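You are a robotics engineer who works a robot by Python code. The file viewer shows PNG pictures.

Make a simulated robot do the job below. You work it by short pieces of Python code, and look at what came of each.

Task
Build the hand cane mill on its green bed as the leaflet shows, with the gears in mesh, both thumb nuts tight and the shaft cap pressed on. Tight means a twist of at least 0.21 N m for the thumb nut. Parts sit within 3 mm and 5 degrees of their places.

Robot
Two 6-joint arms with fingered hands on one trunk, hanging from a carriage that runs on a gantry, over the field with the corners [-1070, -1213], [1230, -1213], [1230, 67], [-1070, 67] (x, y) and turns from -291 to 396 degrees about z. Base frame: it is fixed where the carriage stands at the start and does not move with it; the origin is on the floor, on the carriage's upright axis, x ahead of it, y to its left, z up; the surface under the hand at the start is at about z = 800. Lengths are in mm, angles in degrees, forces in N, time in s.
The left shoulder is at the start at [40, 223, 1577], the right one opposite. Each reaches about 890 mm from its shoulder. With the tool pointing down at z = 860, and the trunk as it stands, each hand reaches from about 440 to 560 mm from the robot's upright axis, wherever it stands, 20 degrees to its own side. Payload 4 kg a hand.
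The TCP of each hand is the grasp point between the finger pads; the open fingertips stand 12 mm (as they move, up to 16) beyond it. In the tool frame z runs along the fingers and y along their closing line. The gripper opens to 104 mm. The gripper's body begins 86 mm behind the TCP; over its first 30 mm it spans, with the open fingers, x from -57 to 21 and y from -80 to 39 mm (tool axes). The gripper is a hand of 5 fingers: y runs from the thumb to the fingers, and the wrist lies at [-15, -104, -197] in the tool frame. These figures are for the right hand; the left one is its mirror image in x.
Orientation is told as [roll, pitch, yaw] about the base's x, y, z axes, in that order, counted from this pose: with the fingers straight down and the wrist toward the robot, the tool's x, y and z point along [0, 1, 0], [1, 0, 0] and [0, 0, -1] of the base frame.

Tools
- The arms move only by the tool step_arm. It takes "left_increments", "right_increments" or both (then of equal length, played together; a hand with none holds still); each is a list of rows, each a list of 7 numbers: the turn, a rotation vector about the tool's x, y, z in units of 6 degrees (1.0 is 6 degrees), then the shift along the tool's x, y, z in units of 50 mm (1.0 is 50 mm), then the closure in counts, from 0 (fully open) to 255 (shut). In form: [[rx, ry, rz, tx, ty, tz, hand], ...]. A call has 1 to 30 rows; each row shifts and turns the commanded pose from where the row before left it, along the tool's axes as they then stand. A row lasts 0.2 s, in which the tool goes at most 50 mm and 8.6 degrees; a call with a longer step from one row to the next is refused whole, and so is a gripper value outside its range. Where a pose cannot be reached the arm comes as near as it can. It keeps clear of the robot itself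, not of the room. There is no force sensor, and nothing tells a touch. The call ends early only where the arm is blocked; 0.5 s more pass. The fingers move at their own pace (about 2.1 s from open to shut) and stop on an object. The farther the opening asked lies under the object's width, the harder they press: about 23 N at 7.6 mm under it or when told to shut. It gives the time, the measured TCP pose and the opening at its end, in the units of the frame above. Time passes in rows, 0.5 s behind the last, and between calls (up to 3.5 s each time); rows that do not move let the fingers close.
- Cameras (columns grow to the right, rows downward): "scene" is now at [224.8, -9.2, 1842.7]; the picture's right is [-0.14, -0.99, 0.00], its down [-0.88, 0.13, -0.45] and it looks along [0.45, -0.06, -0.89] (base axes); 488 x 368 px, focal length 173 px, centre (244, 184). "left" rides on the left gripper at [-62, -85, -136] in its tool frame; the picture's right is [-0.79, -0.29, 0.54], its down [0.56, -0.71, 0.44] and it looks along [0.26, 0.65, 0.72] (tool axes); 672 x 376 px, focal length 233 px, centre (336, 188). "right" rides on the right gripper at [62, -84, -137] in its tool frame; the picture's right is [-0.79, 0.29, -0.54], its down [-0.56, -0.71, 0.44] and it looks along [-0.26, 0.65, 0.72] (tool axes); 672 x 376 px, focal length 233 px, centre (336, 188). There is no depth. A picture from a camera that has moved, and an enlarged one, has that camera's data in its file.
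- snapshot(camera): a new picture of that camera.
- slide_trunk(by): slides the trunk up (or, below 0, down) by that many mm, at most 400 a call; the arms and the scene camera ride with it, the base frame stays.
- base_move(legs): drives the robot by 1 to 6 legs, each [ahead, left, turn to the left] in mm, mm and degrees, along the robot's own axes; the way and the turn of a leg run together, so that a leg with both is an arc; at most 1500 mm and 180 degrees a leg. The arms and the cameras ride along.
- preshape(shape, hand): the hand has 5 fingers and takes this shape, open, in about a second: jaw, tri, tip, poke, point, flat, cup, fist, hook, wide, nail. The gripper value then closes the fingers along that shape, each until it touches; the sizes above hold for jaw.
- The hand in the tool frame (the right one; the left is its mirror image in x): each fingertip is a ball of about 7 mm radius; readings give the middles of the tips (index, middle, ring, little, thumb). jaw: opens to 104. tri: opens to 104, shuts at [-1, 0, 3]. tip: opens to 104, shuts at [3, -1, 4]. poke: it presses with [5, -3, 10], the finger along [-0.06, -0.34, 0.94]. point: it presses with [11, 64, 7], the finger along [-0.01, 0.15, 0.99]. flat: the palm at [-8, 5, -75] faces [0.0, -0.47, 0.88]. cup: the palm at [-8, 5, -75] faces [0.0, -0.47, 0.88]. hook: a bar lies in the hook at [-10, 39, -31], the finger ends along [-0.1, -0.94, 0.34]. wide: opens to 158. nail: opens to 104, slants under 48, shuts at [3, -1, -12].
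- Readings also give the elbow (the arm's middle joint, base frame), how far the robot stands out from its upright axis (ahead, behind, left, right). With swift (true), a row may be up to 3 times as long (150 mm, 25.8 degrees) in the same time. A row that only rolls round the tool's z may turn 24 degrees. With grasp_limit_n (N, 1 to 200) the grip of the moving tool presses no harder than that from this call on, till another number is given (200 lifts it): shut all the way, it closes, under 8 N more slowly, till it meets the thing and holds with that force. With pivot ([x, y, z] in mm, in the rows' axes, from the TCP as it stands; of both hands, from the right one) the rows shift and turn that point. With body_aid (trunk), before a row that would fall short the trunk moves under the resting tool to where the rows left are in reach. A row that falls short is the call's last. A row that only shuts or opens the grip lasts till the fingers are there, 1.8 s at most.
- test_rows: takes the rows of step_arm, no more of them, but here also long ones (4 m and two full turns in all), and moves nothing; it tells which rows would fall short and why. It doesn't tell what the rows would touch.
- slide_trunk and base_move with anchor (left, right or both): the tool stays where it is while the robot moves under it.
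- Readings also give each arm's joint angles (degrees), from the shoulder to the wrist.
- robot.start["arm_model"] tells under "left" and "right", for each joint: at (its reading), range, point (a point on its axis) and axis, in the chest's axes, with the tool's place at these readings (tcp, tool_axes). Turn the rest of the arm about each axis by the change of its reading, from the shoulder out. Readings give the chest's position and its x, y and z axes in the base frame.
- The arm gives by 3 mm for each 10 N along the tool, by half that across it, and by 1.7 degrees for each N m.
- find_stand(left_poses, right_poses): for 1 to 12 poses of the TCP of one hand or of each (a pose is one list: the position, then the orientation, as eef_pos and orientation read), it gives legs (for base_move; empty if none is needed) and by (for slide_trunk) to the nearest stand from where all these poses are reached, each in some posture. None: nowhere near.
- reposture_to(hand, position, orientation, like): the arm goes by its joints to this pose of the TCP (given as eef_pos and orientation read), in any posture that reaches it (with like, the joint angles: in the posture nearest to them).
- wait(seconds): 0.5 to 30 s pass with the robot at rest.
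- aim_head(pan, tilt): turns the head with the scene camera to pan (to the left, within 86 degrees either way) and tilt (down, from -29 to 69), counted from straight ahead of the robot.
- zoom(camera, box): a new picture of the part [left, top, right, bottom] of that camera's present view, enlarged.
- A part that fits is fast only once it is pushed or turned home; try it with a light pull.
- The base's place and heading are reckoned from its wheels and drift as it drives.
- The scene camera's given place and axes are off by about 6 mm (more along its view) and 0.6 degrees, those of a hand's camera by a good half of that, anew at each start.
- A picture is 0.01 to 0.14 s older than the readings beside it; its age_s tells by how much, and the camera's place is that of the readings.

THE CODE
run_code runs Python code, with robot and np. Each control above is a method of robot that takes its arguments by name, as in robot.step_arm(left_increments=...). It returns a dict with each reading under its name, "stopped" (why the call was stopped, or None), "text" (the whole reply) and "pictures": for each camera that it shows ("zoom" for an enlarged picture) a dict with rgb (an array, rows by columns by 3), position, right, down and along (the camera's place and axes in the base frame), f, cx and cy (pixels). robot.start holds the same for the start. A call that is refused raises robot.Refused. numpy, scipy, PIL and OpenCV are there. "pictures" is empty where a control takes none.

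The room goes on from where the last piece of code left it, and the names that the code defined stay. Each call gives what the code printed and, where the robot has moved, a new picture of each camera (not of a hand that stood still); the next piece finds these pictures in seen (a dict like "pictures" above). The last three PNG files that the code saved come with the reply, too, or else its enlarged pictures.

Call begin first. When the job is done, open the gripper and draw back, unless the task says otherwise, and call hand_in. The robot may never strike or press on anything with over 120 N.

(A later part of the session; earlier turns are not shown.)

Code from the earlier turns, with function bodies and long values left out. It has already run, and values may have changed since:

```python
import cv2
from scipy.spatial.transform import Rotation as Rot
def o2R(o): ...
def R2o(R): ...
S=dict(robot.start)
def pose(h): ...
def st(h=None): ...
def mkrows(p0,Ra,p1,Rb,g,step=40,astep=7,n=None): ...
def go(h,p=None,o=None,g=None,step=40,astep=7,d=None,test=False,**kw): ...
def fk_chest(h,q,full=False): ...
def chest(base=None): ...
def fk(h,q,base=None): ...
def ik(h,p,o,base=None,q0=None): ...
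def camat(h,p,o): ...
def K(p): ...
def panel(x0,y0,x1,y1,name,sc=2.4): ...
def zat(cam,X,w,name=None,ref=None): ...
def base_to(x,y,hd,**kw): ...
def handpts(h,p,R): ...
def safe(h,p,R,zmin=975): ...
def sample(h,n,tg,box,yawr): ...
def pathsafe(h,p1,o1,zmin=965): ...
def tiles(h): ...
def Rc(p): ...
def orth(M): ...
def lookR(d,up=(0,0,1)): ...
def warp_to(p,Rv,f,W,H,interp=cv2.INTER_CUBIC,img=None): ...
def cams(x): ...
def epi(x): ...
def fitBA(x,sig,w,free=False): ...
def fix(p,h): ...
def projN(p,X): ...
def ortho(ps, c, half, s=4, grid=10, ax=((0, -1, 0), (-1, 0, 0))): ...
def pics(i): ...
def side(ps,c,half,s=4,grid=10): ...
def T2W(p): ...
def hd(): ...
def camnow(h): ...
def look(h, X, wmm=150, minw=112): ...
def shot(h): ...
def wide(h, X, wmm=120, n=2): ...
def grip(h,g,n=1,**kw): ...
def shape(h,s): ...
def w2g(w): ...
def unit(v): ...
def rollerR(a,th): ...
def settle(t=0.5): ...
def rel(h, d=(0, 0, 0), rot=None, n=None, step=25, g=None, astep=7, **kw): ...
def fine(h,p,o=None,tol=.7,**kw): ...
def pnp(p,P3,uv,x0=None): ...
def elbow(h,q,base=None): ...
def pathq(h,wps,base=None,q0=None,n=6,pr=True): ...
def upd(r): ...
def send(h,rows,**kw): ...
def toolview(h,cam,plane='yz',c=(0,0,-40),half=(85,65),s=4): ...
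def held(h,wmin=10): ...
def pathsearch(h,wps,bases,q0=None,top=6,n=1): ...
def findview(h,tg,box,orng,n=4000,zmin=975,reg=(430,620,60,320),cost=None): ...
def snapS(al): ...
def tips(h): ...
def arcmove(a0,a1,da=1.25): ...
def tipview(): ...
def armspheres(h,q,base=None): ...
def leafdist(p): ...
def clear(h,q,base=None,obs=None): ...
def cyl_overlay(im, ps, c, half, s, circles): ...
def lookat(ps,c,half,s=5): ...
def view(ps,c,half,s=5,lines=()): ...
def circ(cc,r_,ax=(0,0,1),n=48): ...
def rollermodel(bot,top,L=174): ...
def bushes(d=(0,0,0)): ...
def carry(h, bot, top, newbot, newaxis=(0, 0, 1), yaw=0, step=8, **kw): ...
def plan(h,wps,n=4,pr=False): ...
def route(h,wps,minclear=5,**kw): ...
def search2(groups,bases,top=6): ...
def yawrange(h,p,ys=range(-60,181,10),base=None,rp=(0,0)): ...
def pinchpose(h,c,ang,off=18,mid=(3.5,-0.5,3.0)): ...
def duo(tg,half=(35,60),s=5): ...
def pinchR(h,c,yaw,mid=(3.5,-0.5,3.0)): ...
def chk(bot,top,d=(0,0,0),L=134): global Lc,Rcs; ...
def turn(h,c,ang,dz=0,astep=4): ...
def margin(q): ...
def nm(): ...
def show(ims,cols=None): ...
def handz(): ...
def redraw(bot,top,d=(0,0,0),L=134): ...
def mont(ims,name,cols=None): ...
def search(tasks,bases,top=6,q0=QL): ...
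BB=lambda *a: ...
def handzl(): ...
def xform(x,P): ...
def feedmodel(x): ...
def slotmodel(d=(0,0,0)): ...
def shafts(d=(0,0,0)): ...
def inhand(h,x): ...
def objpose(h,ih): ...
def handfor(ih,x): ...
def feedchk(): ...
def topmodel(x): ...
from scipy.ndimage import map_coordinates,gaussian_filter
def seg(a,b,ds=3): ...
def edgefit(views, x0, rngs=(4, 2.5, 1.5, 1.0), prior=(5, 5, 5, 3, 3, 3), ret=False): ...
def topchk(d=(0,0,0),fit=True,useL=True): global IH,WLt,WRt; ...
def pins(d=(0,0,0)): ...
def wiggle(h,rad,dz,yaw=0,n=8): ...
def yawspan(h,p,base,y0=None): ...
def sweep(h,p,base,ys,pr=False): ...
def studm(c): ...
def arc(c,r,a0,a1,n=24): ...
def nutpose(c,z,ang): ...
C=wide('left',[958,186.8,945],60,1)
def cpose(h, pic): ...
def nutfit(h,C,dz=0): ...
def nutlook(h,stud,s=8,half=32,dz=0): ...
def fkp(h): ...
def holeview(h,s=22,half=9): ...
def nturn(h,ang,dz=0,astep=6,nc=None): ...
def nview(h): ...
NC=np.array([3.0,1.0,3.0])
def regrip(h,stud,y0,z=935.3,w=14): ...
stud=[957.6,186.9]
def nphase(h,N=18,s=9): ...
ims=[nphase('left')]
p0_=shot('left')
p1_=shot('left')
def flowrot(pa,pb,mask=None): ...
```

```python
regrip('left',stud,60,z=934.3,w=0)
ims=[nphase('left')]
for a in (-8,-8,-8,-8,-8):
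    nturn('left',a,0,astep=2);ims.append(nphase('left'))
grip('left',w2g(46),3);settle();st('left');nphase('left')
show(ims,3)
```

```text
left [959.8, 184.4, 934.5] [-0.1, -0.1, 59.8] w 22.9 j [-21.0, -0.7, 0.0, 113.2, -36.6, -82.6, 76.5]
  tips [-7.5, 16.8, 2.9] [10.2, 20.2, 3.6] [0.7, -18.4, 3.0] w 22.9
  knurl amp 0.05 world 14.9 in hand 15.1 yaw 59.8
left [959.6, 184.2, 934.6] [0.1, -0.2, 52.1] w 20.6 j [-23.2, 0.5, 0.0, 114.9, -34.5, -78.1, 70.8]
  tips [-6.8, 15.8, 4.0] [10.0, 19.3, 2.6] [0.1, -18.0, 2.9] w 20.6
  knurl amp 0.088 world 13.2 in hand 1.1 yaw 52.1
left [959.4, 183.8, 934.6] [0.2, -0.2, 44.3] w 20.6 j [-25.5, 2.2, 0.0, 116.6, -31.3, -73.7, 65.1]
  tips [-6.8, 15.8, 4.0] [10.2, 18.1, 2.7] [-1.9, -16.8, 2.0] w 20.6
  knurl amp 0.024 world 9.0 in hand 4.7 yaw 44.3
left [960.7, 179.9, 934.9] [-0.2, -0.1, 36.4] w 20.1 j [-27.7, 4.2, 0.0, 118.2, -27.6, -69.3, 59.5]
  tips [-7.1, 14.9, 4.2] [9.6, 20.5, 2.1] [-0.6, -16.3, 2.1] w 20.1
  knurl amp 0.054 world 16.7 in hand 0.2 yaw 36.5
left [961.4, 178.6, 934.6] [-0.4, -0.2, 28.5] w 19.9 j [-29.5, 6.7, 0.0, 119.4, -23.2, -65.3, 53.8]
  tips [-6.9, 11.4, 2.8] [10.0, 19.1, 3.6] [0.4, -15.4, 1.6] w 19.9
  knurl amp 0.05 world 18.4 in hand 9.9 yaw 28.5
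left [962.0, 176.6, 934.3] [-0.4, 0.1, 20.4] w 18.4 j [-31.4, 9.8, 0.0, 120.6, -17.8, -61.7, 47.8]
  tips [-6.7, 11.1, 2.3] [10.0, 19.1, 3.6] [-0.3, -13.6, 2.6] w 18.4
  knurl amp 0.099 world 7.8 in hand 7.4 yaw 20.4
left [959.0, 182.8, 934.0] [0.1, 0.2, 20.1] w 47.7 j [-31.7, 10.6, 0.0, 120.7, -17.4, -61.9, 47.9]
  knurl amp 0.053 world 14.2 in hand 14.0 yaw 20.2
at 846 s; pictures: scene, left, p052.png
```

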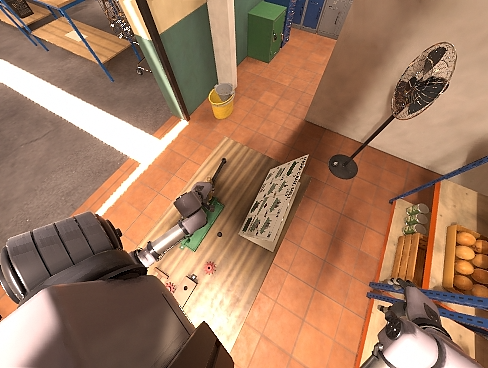

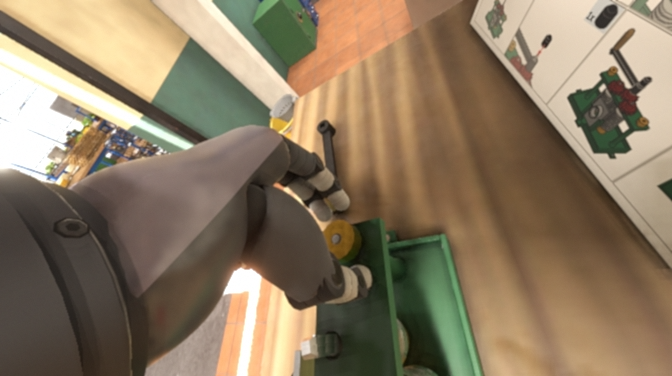

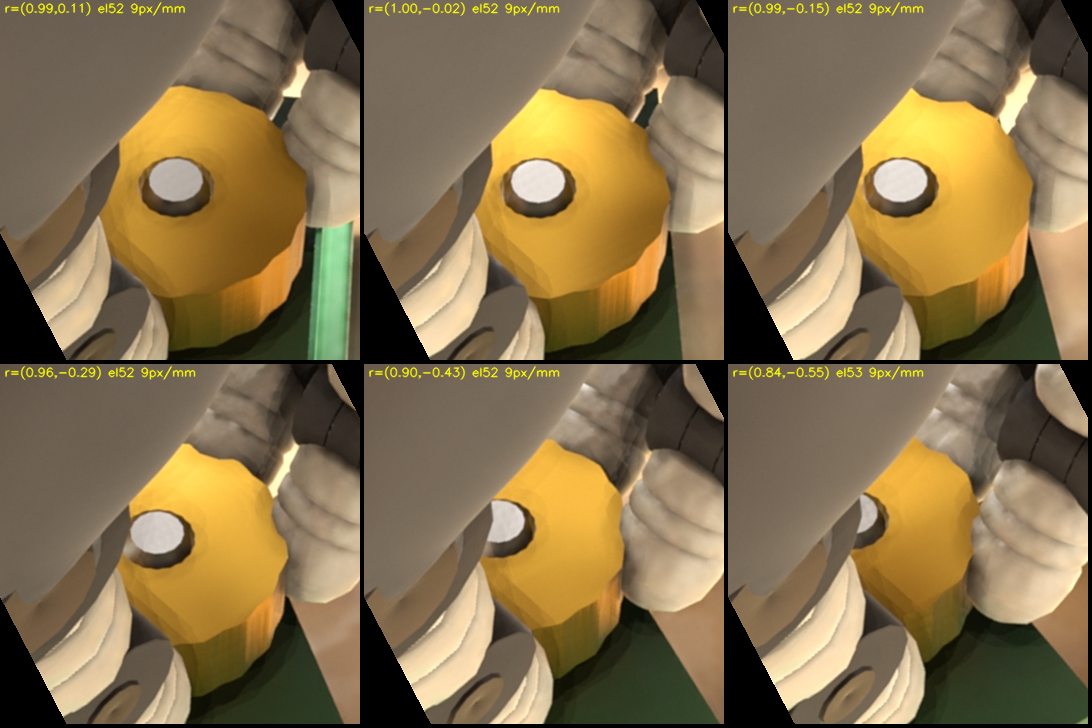

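```python
import io,contextlib
def nphase(h,N=18,s=9,rg=(-2,78),c=None):
    p,R=pose(h);z=look(h,p+[0,0,2],44);p,R=cpose(h,z);c0=p+R@np.array([2.5,1,-2.5]) if c is None else np.array(c,float)
    az=np.degrees(np.arctan2(*(z['position']-c0)[[1,0]]))
    with contextlib.redirect_stdout(io.StringIO()):
        x=edgefit([([z],[arc([0,0,0],14.85,az+rg[0],az+max(rg[1],170),50)])],np.r_[c0,0,0,0],rngs=(3.5,2.5,1.5,1,.6),prior=(3,3,.5,.3,.3,.01))
    t=np.radians(np.arange(az+rg[0],az+rg[1],.5));rr=np.linspace(13.8,16,45)
    X=xform(x,np.stack([rr[None]*np.cos(t)[:,None],rr[None]*np.sin(t)[:,None],0*t[:,None]*rr[None]],-1).reshape(-1,3));uv=projN(z,X)-.5
    im=gaussian_filter(z['rgb'].astype(np.float32),(1,1,0));pr=np.stack([map_coordinates(im[...,c],[uv[:,1],uv[:,0]],order=1) for c in range(3)],-1).reshape(len(t),len(rr),3)
    g=np.linalg.norm(np.gradient(pr,axis=1),axis=-1);r_=rr[g.argmax(1)];w=np.minimum(g.max(1),4)
    from scipy.ndimage import median_filter
    d=np.clip(r_-median_filter(r_,41,mode='reflect'),-.3,.3)*w
    am=(d*np.exp(1j*N*t)).sum()/w.sum();ph=np.degrees(np.angle(am))/N;yaw=R2o(R)[2]
    print('  knurl amp',round(abs(am),3),'world',round(ph%20,1),'in hand',round((ph-yaw)%20,1),'yaw',round(yaw,1),'c',x[:3].round(1))
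    L_=[xform(x,np.array([[r0*np.cos(a),r0*np.sin(a),0] for r0 in (12,14)])) for a in np.radians(ph+20*np.arange(18))]
    return view(z,c0,20,s,L_)
def twist(h,stud,y0,ang,push=0,z=934.3):
    R=o2R([0,0,y0]);go(h,np.r_[stud,z]-R@np.r_[NC[:2],0],R,astep=8);settle();go(h,np.r_[stud,z]-R@np.r_[NC[:2],0],R);settle()
    im=nphase(h,rg=(-40,160),c=np.r_[stud,936.3])
    grip(h,w2g(30),1);grip(h,255,3);settle();y1=S[h+'_orientation'][2]
    p,R=pose(h);n=int(abs(ang)/2);rows=[]
    for k in range(n):
        Q=Rot.from_euler('z',ang/n,degrees=True).as_matrix();c_=p+R@NC;p1=c_+Q@(p-c_)+R[:,0]*push/n*(1 if h=='left' else -1);rows+=mkrows(p,R,p1,Q@R,255,n=1);p,R=p1,Q@R
    send(h,rows);settle();st(h);tips(h);y2=S[h+'_orientation'][2]
    grip(h,w2g(46),3);settle();print('  yaw start',y1,'loaded',y2,'free',S[h+'_orientation'][2],'asked',y1+ang)
    return im
ims=[]
for k in range(3): ims.append(twist('left',stud,-60,-18,push=3))
R=o2R([0,0,-60]);go('left',np.r_[stud,934.3]-R@np.r_[NC[:2],0],R);settle();ims.append(nphase('left',rg=(-40,160),c=np.r_[stud,936.3]))
show(ims,4)
```

```text
knurl amp 0.083 world 13.3 in hand 13.4 yaw -60.1 c [957.8 186.3 935.7]
left [953.9, 187.7, 932.3] [-0.4, 0.0, -77.3] w 22.2 j [-31.7, 55.3, 0.0, 116.0, 77.4, -49.4, -55.1]
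  tips [-7.0, 17.1, 3.1] [10.3, 18.4, 2.4] [-3.3, -16.5, 2.2] w 22.2
  yaw start -60.1 loaded -77.3 free -77.9 asked -78.1
  knurl amp 0.082 world 13.3 in hand 13.5 yaw -60.2 c [956.3 186.7 935.4]
left [954.0, 187.8, 934.7] [-0.1, -0.1, -77.6] w 20.3 j [-32.0, 55.8, 0.0, 116.1, 77.7, -49.1, -55.4]
  tips [-6.6, 17.8, 3.9] [10.3, 18.9, 3.9] [-2.7, -16.2, 2.7] w 20.3
  yaw start -60.2 loaded -77.6 free -78.0 asked -78.2
  knurl amp 0.087 world 13.2 in hand 13.2 yaw -60.0 c [958.5 186.2 936. ]
left [956.2, 187.5, 934.9] [-0.3, -0.3, -77.5] w 19.7 j [-31.8, 55.9, 0.0, 115.9, 78.2, -48.9, -55.5]
  tips [-7.2, 18.1, 3.4] [10.1, 17.0, 4.2] [-4.0, -17.3, 3.5] w 19.7
  yaw start -60.0 loaded -77.5 free -77.9 asked -78.0
  knurl amp 0.09 world 13.1 in hand 13.4 yaw -60.3 c [956.6 186.8 935.6]
at 882 s; pictures: scene, left, p053.png
```

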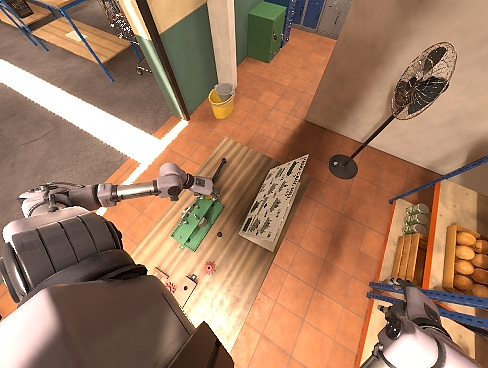

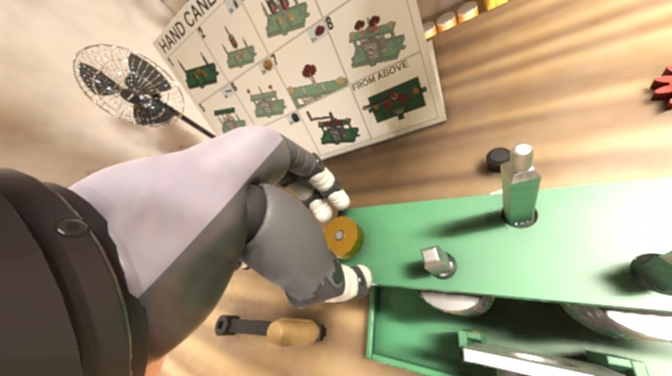

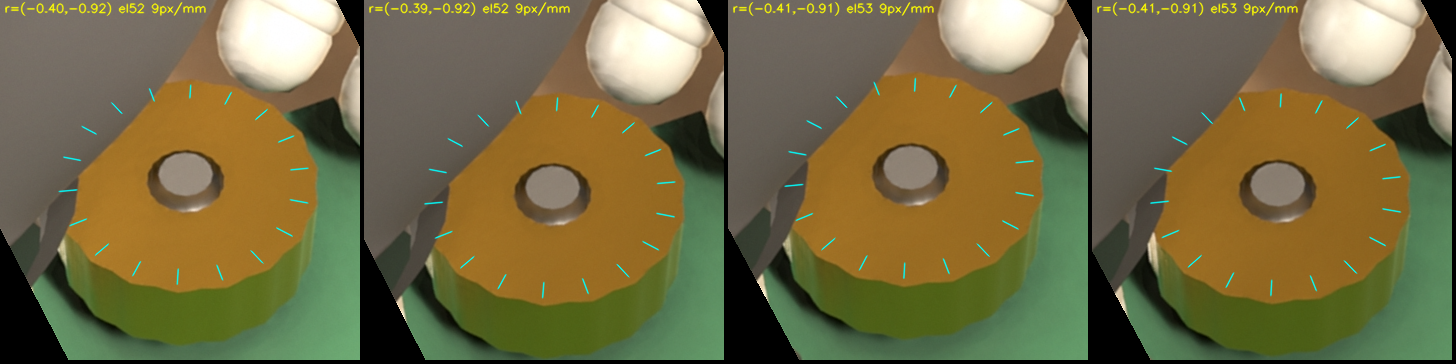

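```python
ims=[twist('left',stud,-60,-34,push=6)]
R=o2R([0,0,-60]);go('left',np.r_[stud,934.3]-R@np.r_[NC[:2],0],R);settle();ims.append(nphase('left',rg=(-40,160),c=np.r_[stud,936.3]))
rel('left',(0,0,60));settle();st('left')
C=wide('left',[958,187,928],60,1);ims.append(view(C,[958,187,928],25,7.2))
show(ims,3)
```

```text
knurl amp 0.08 world 13.1 in hand 12.8 yaw -59.8 c [956.5 186.  935.6]
left [954.3, 188.0, 933.6] [-0.4, -0.1, -93.4] w 20.1 j [-24.3, 52.4, 0.0, 111.8, 83.0, -64.7, -72.0]
  tips [-6.6, 16.2, 2.5] [9.9, 18.5, 4.2] [-1.7, -17.1, 2.9] w 20.1
  yaw start -59.8 loaded -93.4 free -94.1 asked -93.8
  knurl amp 0.087 world 2.0 in hand 2.2 yaw -60.3 c [957.1 186.2 936.1]
  >> left hand out of reach, approached as far as the arm can row 3 (row 3: the arm can't take that pose from this posture; short by 14.0 mm and 0.0 degrees)
Traceback (most recent call last):
  File "code151", line 3, in <module>
    rel('left',(0,0,60));settle();st('left')
    ~~~^^^^^^^^^^^^^^^^^
  File "code26", line 7, in rel
    return send(h,mkrows(p0,Ra,p0+np.array(d,float),Rb,G[h],step,astep,n),**kw)
  File "code38", line 14, in send
    if r.get('stopped') or S['short']: raise RuntimeError('move ended early: '+str(S[h+'_eef_pos']))
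                                       ^^^^^^^^^^^^^^^^^^^^^^^^^^^^^^^^^^^^^^^^^^^^^^^^^^^^^^^^^^^^^
RuntimeError: move ended early: [954.3, 187.8, 979.7]
at 897 s; pictures: scene, left, 1497_zoom.png, 1507_zoom.png
```

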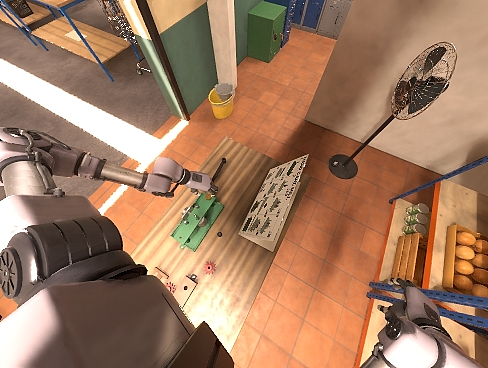

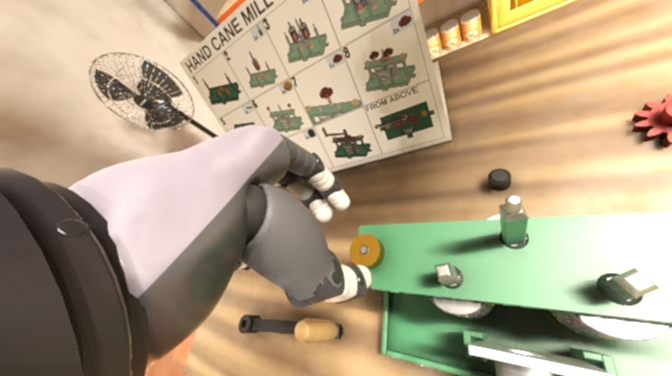

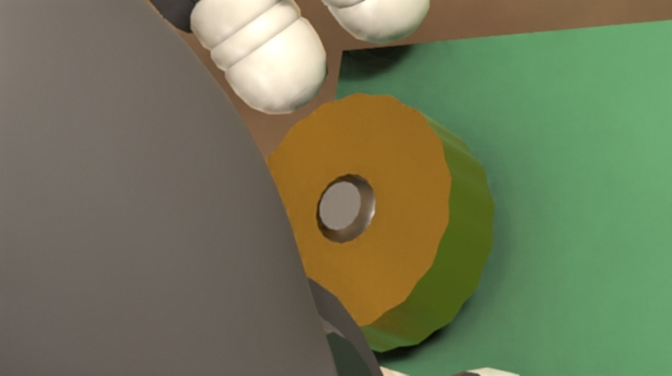

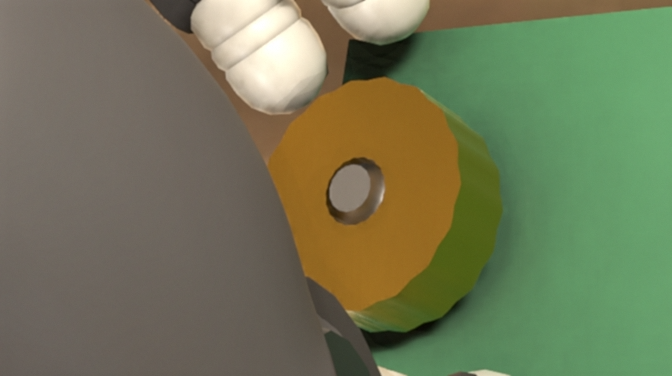

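```python
rel('left',(0,0,-20),step=10);settle();st('left')
go('left',[955.5,185,945],[0,0,-40],step=10);settle();st('left')
ims=[]
for k in range(2): ims.append(twist('left',stud,-40,-36,push=7))
R=o2R([0,0,-40]);go('left',np.r_[stud,934.3]-R@np.r_[NC[:2],0],R);settle();ims.append(nphase('left',rg=(-40,160),c=np.r_[stud,936.3]))
show(ims,3)
```

```text
left [954.3, 187.1, 960.1] [-0.2, -0.1, -60.2] w 45.8 j [-44.2, 63.9, 0.0, 123.9, 58.9, -30.5, -21.6]
left [956.6, 184.5, 945.6] [0.0, 0.1, -39.6] w 45.8 j [-42.2, 47.1, 0.0, 123.9, 33.5, -37.2, 1.4]
  knurl amp 0.081 world 1.6 in hand 1.7 yaw -40.1 c [957.7 185.1 935.9]
left [949.8, 185.5, 932.7] [-0.5, -0.3, -76.2] w 19.6 j [-33.2, 56.2, 0.0, 116.6, 77.2, -47.2, -53.8]
  tips [-7.1, 13.1, 3.1] [9.5, 20.0, 4.1] [-6.0, -10.0, 0.9] w 19.6
  yaw start -40.2 loaded -76.2 free -76.1 asked -76.2
  knurl amp 0.087 world 1.8 in hand 1.8 yaw -40.0 c [956.5 186.5 935.6]
left [953.6, 186.3, 932.4] [-1.2, 0.0, -75.6] w 19.3 j [-31.6, 55.0, 0.0, 116.0, 76.8, -49.3, -53.1]
  tips [-7.5, 14.2, 4.1] [9.9, 16.6, 4.0] [-8.4, -14.5, 1.6] w 19.3
  yaw start -40.0 loaded -75.6 free -75.9 asked -76.0
  knurl amp 0.088 world 1.2 in hand 1.2 yaw -40.0 c [957.1 185.9 935.7]
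at 927 s; pictures: scene, left, p054.png
```

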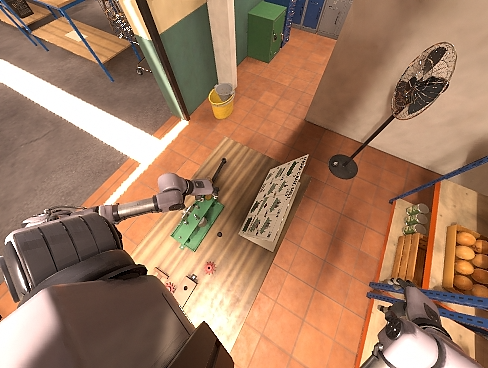

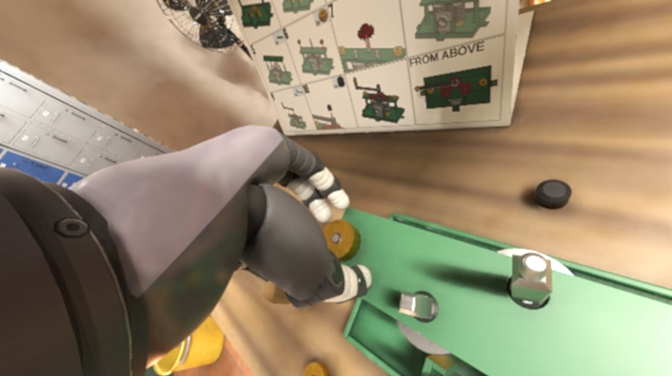

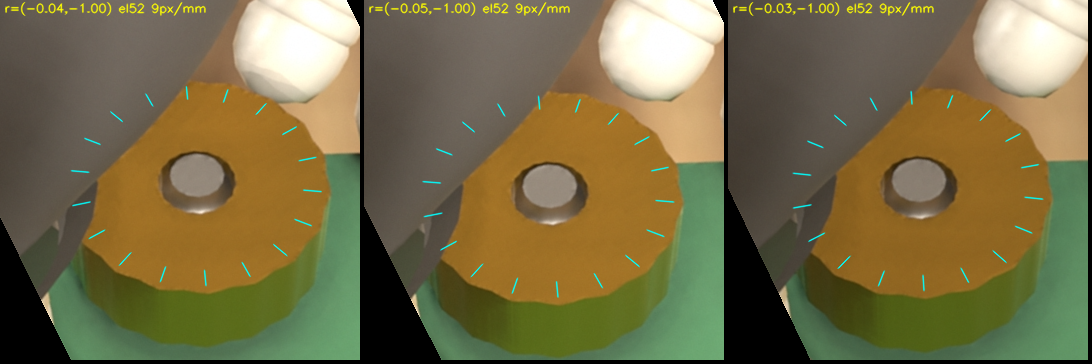

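```python
go('left',[957,184,955],[0,0,0],step=10);settle()
route('left',[([1010,200,1000],[0,0,0]),([1070,230,1010],[0,0,0])])
base_to(505,-95,-15)
st('left')
wps=[([1001,330,940],[0,0,10]),([1001,330,890],[0,0,10])]
plan('left',wps);route('left',wps)
A=wide('left',[1000,330,810],60,1)
show([ortho(A,[1000,330,816],30,10,5)],1)
for b in ([361,-91,-15,1445],[361,-91,-15,1490],[340,-100,-10,1490],[361,-130,-10,1490],[330,-120,-10,1510]):
    print(b,round(sweep('left',[742,187,935],b,list(range(-120,91,30)))),round(sweep('left',[742,187,1000],b,list(range(-120,91,30)))))
```

```text
left [997.3, 229.6, 1010.5] [0.2, -0.1, 0.0] w 46.7 j [-24.0, 45.2, 0.0, 120.6, 15.9, -59.8, 43.0]
err 0.0 margin 18.5 [-26.  48.   0. 117.  16. -55.  47.] clear (64, 'king') end [-21.  40.   0.  93.  14. -40.  42.]
[361, -91, -15, 1445] 8 -50
[361, -91, -15, 1490] 9 5
[340, -100, -10, 1490] 6 4
[361, -130, -10, 1490] 9 7
[330, -120, -10, 1510] 8 4
at 936 s; pictures: scene, right, left, p055.png
```

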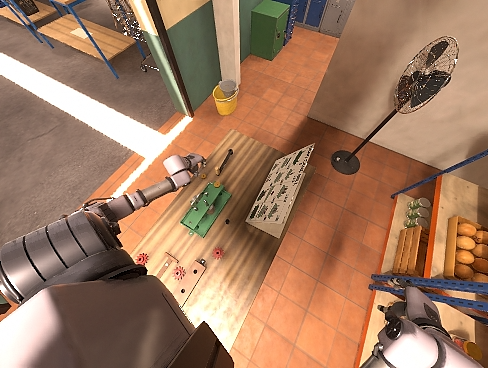

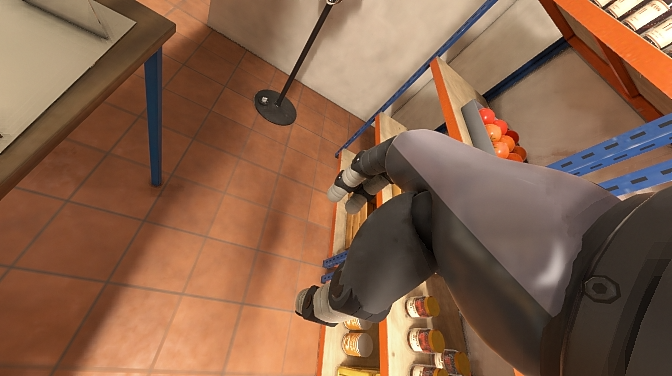

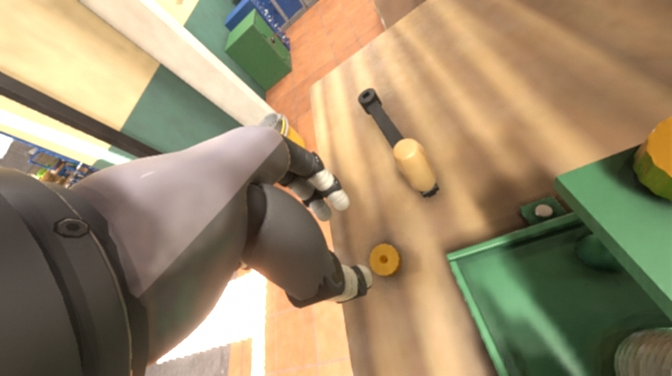

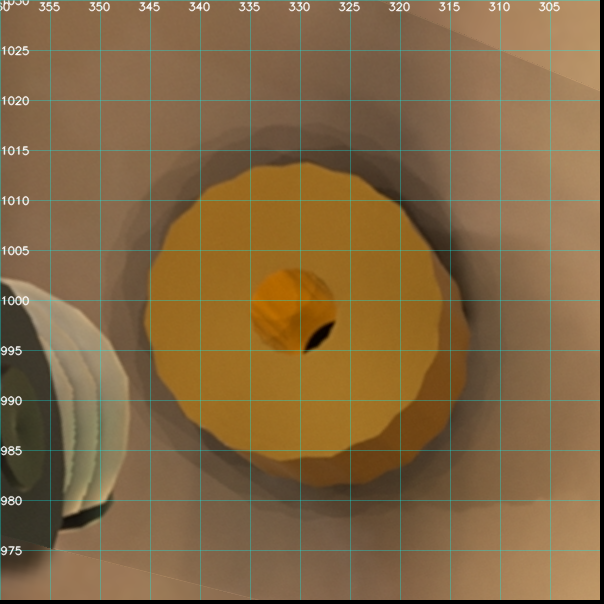

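```python
grip('left',w2g(50),1)
R_=o2R([0,0,0]);nut=np.array([998.7,330.3,811])
pg=nut-R_@np.array([2.5,0.8,4.0])
route('left',[(pg+[0,0,30],R_)]);go('left',pg,R_,step=10);settle();st('left')
C=wide('left',nut,70,1);ims=[view(C,nut,30,8)]
grip('left',w2g(36),1);grip('left',w2g(28),2);tips('left');grip('left',w2g(16),3);settle();tips('left');st('left')
rel('left',(0,0,60),step=15);settle();tips('left');st('left')
p,R=pose('left');C=wide('left',p,55,1);x,ih,L_=nutfit('left',C);ims.append(view(C,p,30,8,L_))
show(ims,2)
```

```text
left [999.5, 327.7, 816.5] [-0.1, 0.2, -0.3] w 49.6 j [-13.5, 32.7, 0.0, 76.6, 27.0, -29.0, 12.9]
  tips [-7.6, 20.2, 4.6] [10.6, 20.3, 3.6] [0.1, -19.2, 2.8] w 26.9
  tips [-6.4, 18.2, 3.0] [10.5, 20.3, 3.0] [-0.3, -17.0, 2.1] w 24.2
left [999.3, 327.6, 816.3] [-0.1, 0.2, -0.3] w 24.2 j [-13.5, 32.7, 0.0, 76.6, 27.0, -29.0, 12.9]
  tips [-6.5, 16.1, 3.2] [9.8, 19.7, 3.6] [-2.2, -15.6, 2.2] w 21.8
left [997.2, 327.4, 874.2] [-0.1, 0.2, -0.3] w 21.8 j [-20.6, 40.1, 0.0, 89.7, 24.8, -34.3, 24.7]
fit [1000.53  333.28  876.23   -3.25    2.15   -0.  ] n 103 med 0.07 inl 0.96
in hand [ 5.18  1.79 -0.3 ] axis [ 0.06  0.03 -1.  ]
-1 [ 4.9  1.4 -1. ]; -2 [ 4.4  0.8 -2. ]; -3 [ 3.9  0.2 -3. ]; -4 [ 3.5 -0.5 -4. ]; -5 [ 3.  -1.1 -5. ]; -6 [ 2.5 -1.7 -6. ];
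at 946 s; pictures: scene, left, p056.png
```

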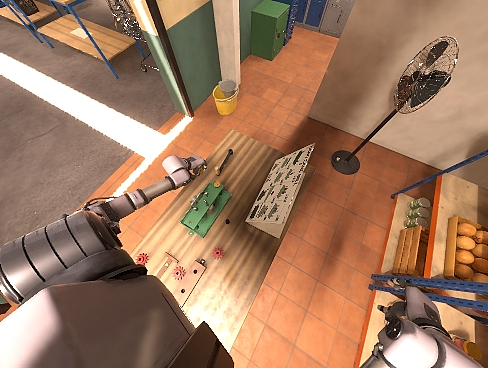

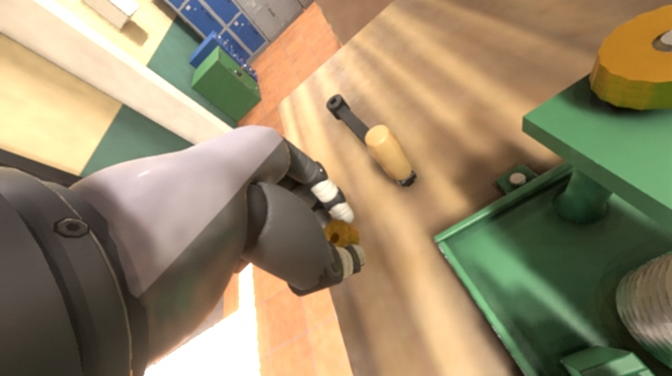

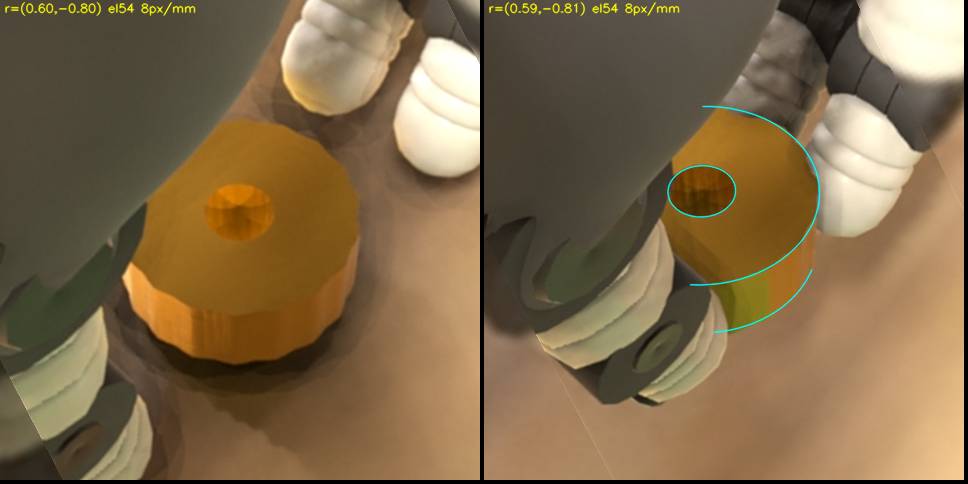

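```python
settle(3);tips('left')
p,R=pose('left');C=wide('left',p,55,1);x,ih,L_=nutfit('left',C);show([view(C,p,30,8,L_)],1)
```

```text
tips [-6.5, 16.1, 3.2] [9.8, 19.7, 3.6] [-1.1, -15.1, 2.2] w 22.7
fit [1000.04  333.61  876.99   -4.76    2.35   -0.  ] n 103 med 0.05 inl 0.96
in hand [ 5.41  1.29 -1.16] axis [ 0.08  0.04 -1.  ]
-1 [ 5.5  1.4 -1. ]; -2 [ 5.   0.8 -2. ]; -3 [ 4.6  0.2 -3. ]; -4 [ 4.1 -0.4 -4. ]; -5 [ 3.6 -1.  -5. ]; -6 [ 3.1 -1.6 -6. ];
at 949 s; pictures: scene, p057.png
```

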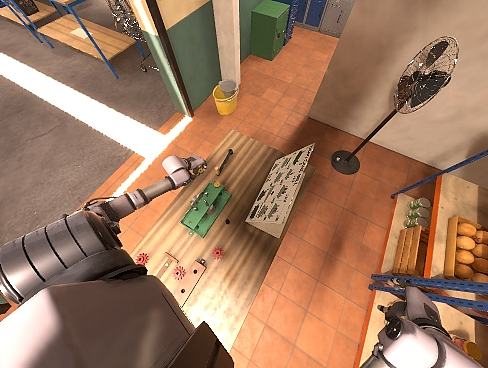

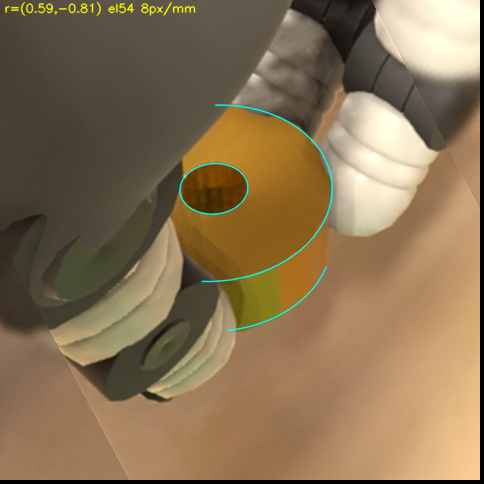

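```python
rel('left',(0,0,-45),step=15);rel('left',(0,0,-14),step=5);grip('left',w2g(50),3);settle();st('left')
C=wide('left',nut,70,1);show([ortho(C,[1000,332,816],30,8,5)],1)
```

```text
left [997.7, 328.0, 816.4] [-0.1, 0.2, -0.3] w 50.3 j [-13.8, 32.9, 0.0, 76.9, 27.0, -29.0, 13.1]
at 953 s; pictures: scene, left, p058.png
```

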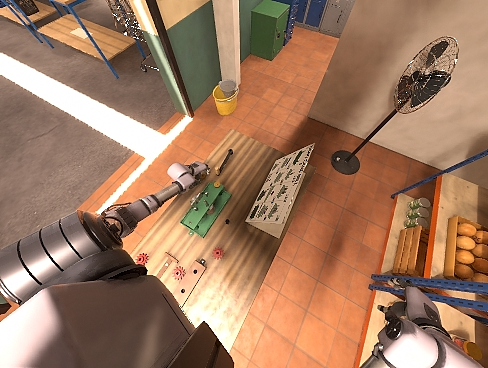

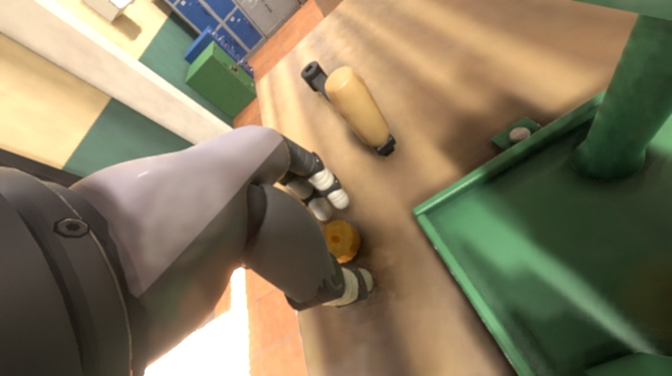

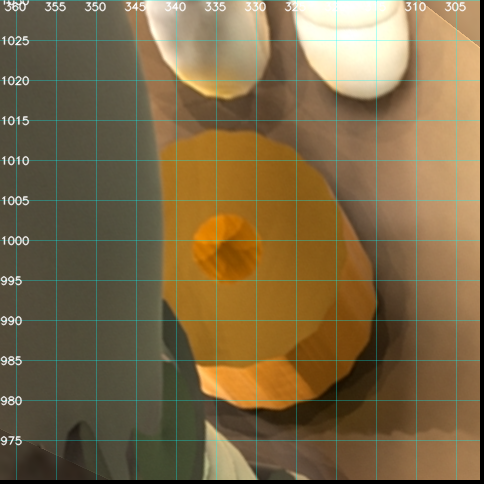

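```python
rel('left',(0.3,5.3,-2),n=2);settle();st('left')
grip('left',w2g(36),1);grip('left',w2g(28),2);tips('left');grip('left',w2g(22),3);settle();tips('left')
rel('left',(0,0,40),step=15);settle();tips('left');st('left')
ims=[]
for k in range(2):
    p,R=pose('left');C=wide('left',p,55,1);x,ih,L_=nutfit('left',C);ims.append(view(C,p,30,8,L_));settle(3)
show(ims,2)
```

```text
left [998.3, 334.5, 814.1] [-0.1, 0.2, -0.3] w 50.3 j [-13.5, 33.3, 0.0, 75.8, 28.4, -28.4, 11.9]
  tips [-6.5, 22.7, 3.8] [10.2, 22.4, 3.5] [0.0, -22.9, 2.8] w 28.4
  tips [-6.5, 18.9, 4.0] [9.8, 19.6, 3.5] [0.2, -19.9, 2.8] w 24.0
  tips [-6.5, 18.9, 4.0] [9.8, 19.6, 3.5] [-0.6, -20.4, 2.8] w 23.4
left [997.7, 334.0, 854.7] [-0.1, 0.3, -0.3] w 23.4 j [-18.4, 37.9, 0.0, 84.9, 26.3, -32.1, 20.1]
fit [998.22 332.15 855.27   0.67   0.79   0.  ] n 104 med 0.08 inl 1.0
in hand [-0.3   1.1  -1.46] axis [-0.01  0.01 -1.  ]
-1 [-0.1  1.4 -1. ]; -2 [-0.5  0.8 -2. ]; -3 [-1.   0.2 -3. ]; -4 [-1.4 -0.4 -4. ]; -5 [-1.8 -1.  -5. ]; -6 [-2.3 -1.7 -6. ]; 
fit [998.43 332.29 855.1   -0.71   1.12  -0.  ] n 104 med 0.06 inl 0.99
in hand [-0.16  1.3  -1.39] axis [ 0.01  0.01 -1.  ]
-1 [ 0.   1.5 -1. ]; -2 [-0.4  0.9 -2. ]; -3 [-0.9  0.3 -3. ]; -4 [-1.3 -0.3 -4. ]; -5 [-1.7 -0.9 -5. ]; -6 [-2.1 -1.5 -6. ];
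at 966 s; pictures: scene, left, p059.png
```

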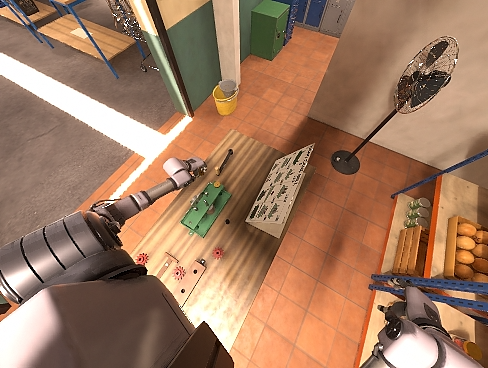

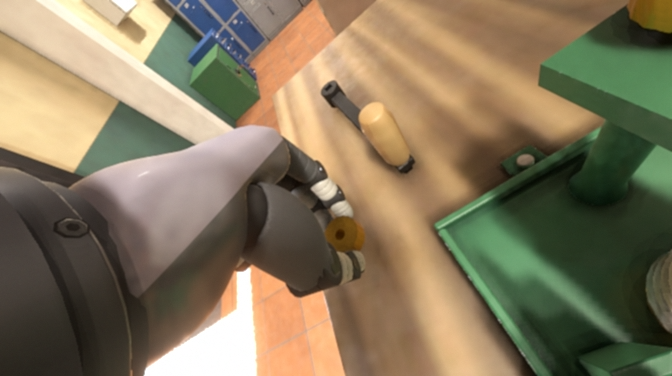

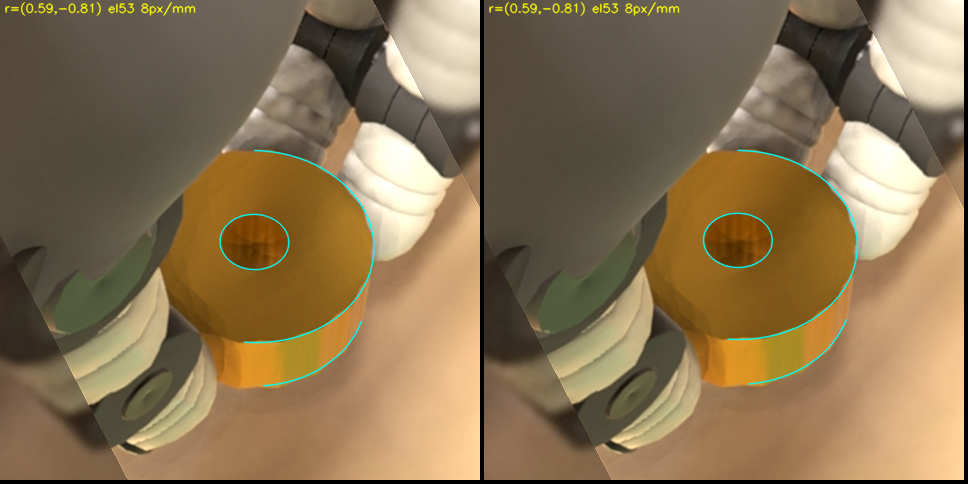

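```python
route('left',[([1000,334,960],[0,0,0])]);held('left')
upd(robot.slide_trunk(by=45))
base_to(361,-130,-10);held('left');st()
stud=[742,186.6]
wps=[([800,260,1010],[0,0,10]),([742,187,1000],[0,0,30])]
plan('left',wps);route('left',wps);held('left')
A=wide('left',[742,187,930],50,1)
route('left',[([742,187,1000],[0,0,-40]),([742,187,1000],[0,0,-100])])
B=wide('left',[742,187,930],50,1)
show([view(A,[742,187,930],20,12,studm(stud)),view(B,[742,187,930],20,12,studm(stud))],2)
```

```text
left [814.3, 343.0, 1002.8] [0.0, 0.1, 5.4] w 23.6 j [-33.3, 58.7, 0.0, 103.5, 22.4, -34.6, 48.5]
right [757.9, -532.0, 1133.8] [0.1, -0.2, -9.4] w 69.9 j [2.4, 18.8, 0.0, 125.9, 15.5, -89.7, 10.6]
base [361.4, -126.2, -9.9] chest [362.2, -128.8, 1488.4] t 971.9
err 0.0 margin 13.5 [-26.  12.   0. 122. -17. -69.  50.] clear (93, 'king') end [-26.  12.   0. 122. -17. -69.  50.]
at 980 s; pictures: scene, right, left, p060.png
```

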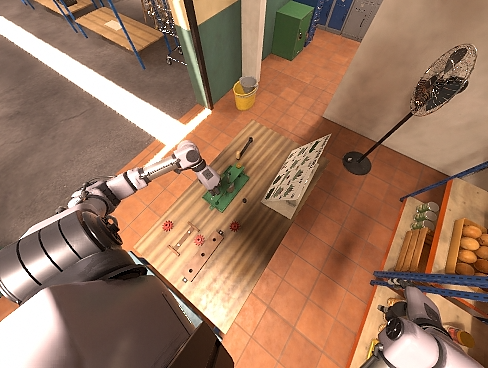

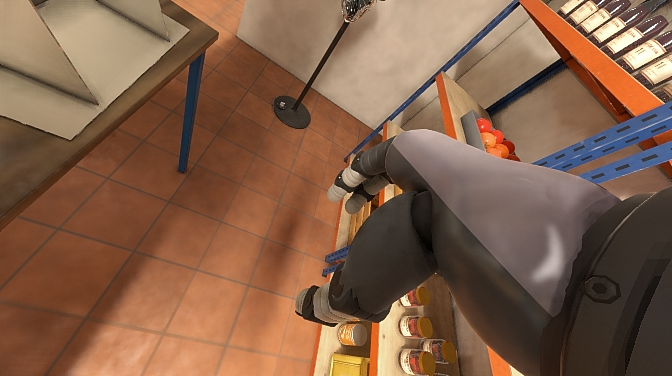

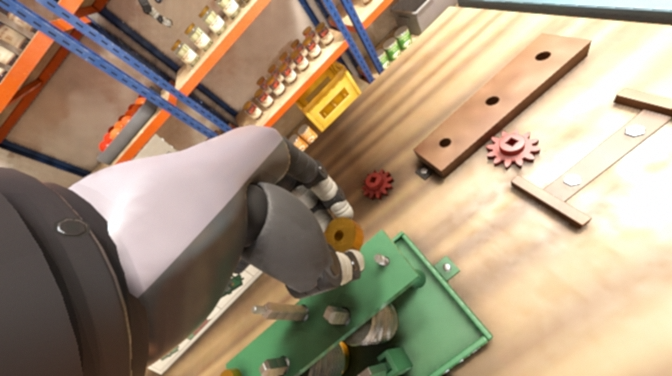

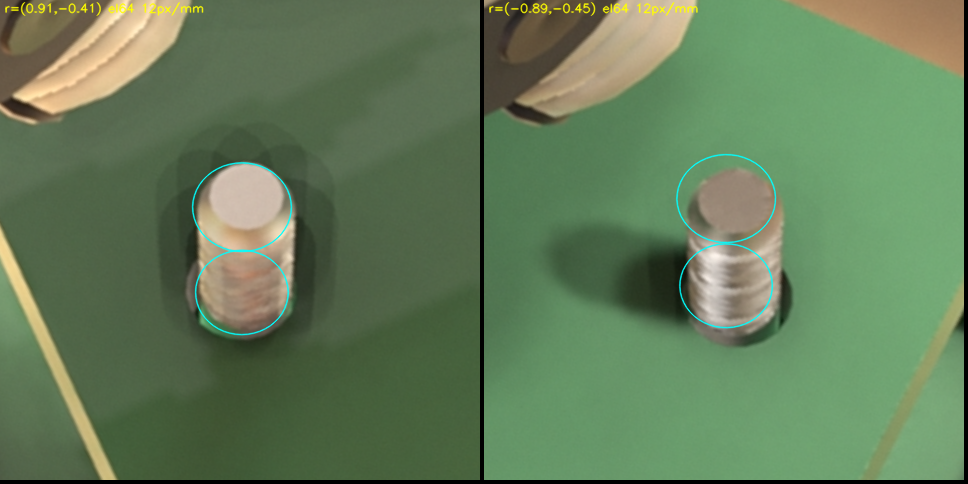

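```python
stud=[742,186.8]
NC=np.array([0.3,1.1,3.0])
def over(z,y): 
    R=o2R([0,0,y]);return np.r_[stud,z]-R@np.r_[NC[:2],0],R
route('left',[over(990,-30),over(990,40),over(980,80)]);go('left',*over(962,80),step=10);settle();go('left',*over(960,80));settle();st('left')
show([nutlook('left',stud,12,32)],1)
```

```text
left [741.8, 186.1, 957.5] [0.5, 0.0, 79.9] w 23.8 j [-12.1, -0.3, 0.0, 102.6, -37.3, -90.5, 89.1]
fit [738.33 187.28 961.22  -2.73   0.    -0.  ] n 104 med 0.05 inl 0.98
in hand [ 1.75  1.18 -0.55] axis [ 0.02  0.05 -1.  ]
-1 [ 1.6  0.9 -1. ]; -2 [ 1.1  0.3 -2. ]; -3 [ 0.7 -0.3 -3. ]; -4 [ 0.2 -0.9 -4. ]; -5 [-0.2 -1.5 -5. ]; -6 [-0.7 -2.1 -6. ];
at 991 s; pictures: scene, left, p061.png
```

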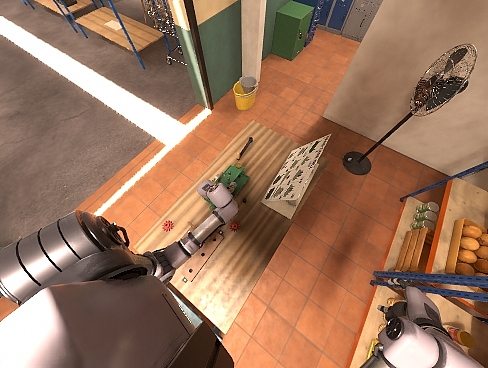

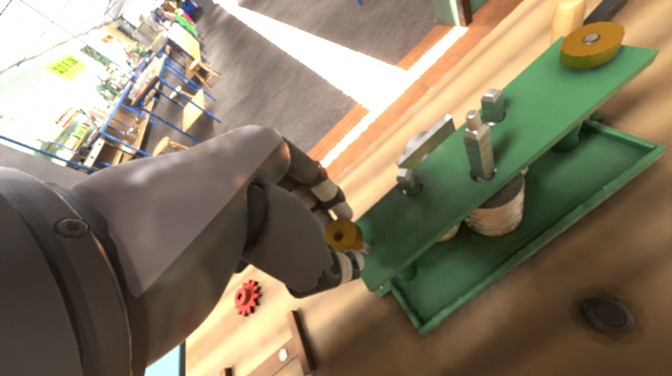

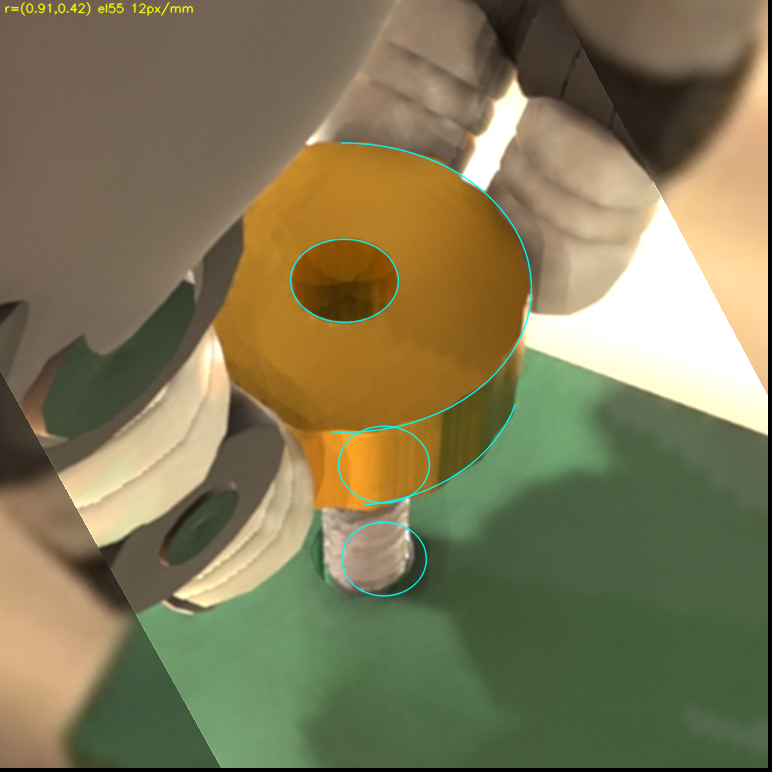

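```python
rel('left',(2.0,-0.2,-2),rot=(2.6,0,0),n=2);settle();st('left');ims=[nutlook('left',stud)]
for dz in (4,3,3):
    rel('left',(0,0,-dz),n=2);settle();st('left');ims.append(nutlook('left',stud))
show(ims,2)
```

```text
left [744.1, 184.0, 956.7] [0.4, -2.6, 79.9] w 23.8 j [-11.7, -1.5, 0.0, 100.7, -41.0, -89.2, 89.9]
fit [741.12 187.04 959.64  -0.26  -0.51  -0.  ] n 104 med 0.06 inl 1.0
in hand [ 1.73  1.14 -0.59] axis [ 0.02  0.05 -1.  ]
-1 [ 1.5  0.9 -1. ]; -2 [ 1.1  0.3 -2. ]; -3 [ 0.7 -0.3 -3. ]; -4 [ 0.2 -0.9 -4. ]; -5 [-0.2 -1.5 -5. ]; -6 [-0.7 -2.1 -6. ]; 
left [744.6, 184.8, 953.6] [0.4, -2.6, 79.9] w 23.8 j [-11.7, -1.5, 0.0, 99.9, -41.0, -88.6, 90.5]
fit [742.22 185.65 954.93  -0.59  -0.29  -0.  ] n 104 med 0.05 inl 1.0
in hand [ 1.6   0.97 -0.89] axis [ 0.01  0.05 -1.  ]
-1 [ 1.6  0.9 -1. ]; -2 [ 1.1  0.3 -2. ]; -3 [ 0.7 -0.3 -3. ]; -4 [ 0.2 -0.9 -4. ]; -5 [-0.2 -1.5 -5. ]; -6 [-0.7 -2.1 -6. ]; 
left [743.6, 185.0, 950.2] [0.4, -2.6, 79.9] w 23.8 j [-11.7, -1.5, 0.0, 99.4, -41.0, -88.2, 90.8]
fit [741.02 187.32 952.41  -0.25  -0.52  -0.  ] n 103 med 0.04 inl 1.0
in hand [ 1.28  0.87 -0.98] axis [ 0.02  0.05 -1.  ]
-1 [ 1.3  0.9 -1. ]; -2 [ 0.8  0.3 -2. ]; -3 [ 0.4 -0.4 -3. ]; -4 [-0.1 -1.  -4. ]; -5 [-0.5 -1.6 -5. ]; -6 [-0.9 -2.2 -6. ]; 
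left [743.0, 185.2, 946.3] [0.4, -2.6, 79.9] w 23.8 j [-11.7, -1.5, 0.0, 98.9, -41.0, -87.8, 91.1]
fit [742.42 186.04 950.44  -0.75  -0.38  -0.  ] n 104 med 0.05 inl 0.97
in hand [ 1.14  0.55 -1.53] axis [ 0.02  0.06 -1.  ]
-1 [ 1.4  0.9 -1. ]; -2 [ 0.9  0.3 -2. ]; -3 [ 0.5 -0.3 -3. ]; -4 [ 0.  -0.9 -4. ]; -5 [-0.4 -1.5 -5. ]; -6 [-0.8 -2.2 -6. ];
at 996 s; pictures: scene, left, p062.png
```

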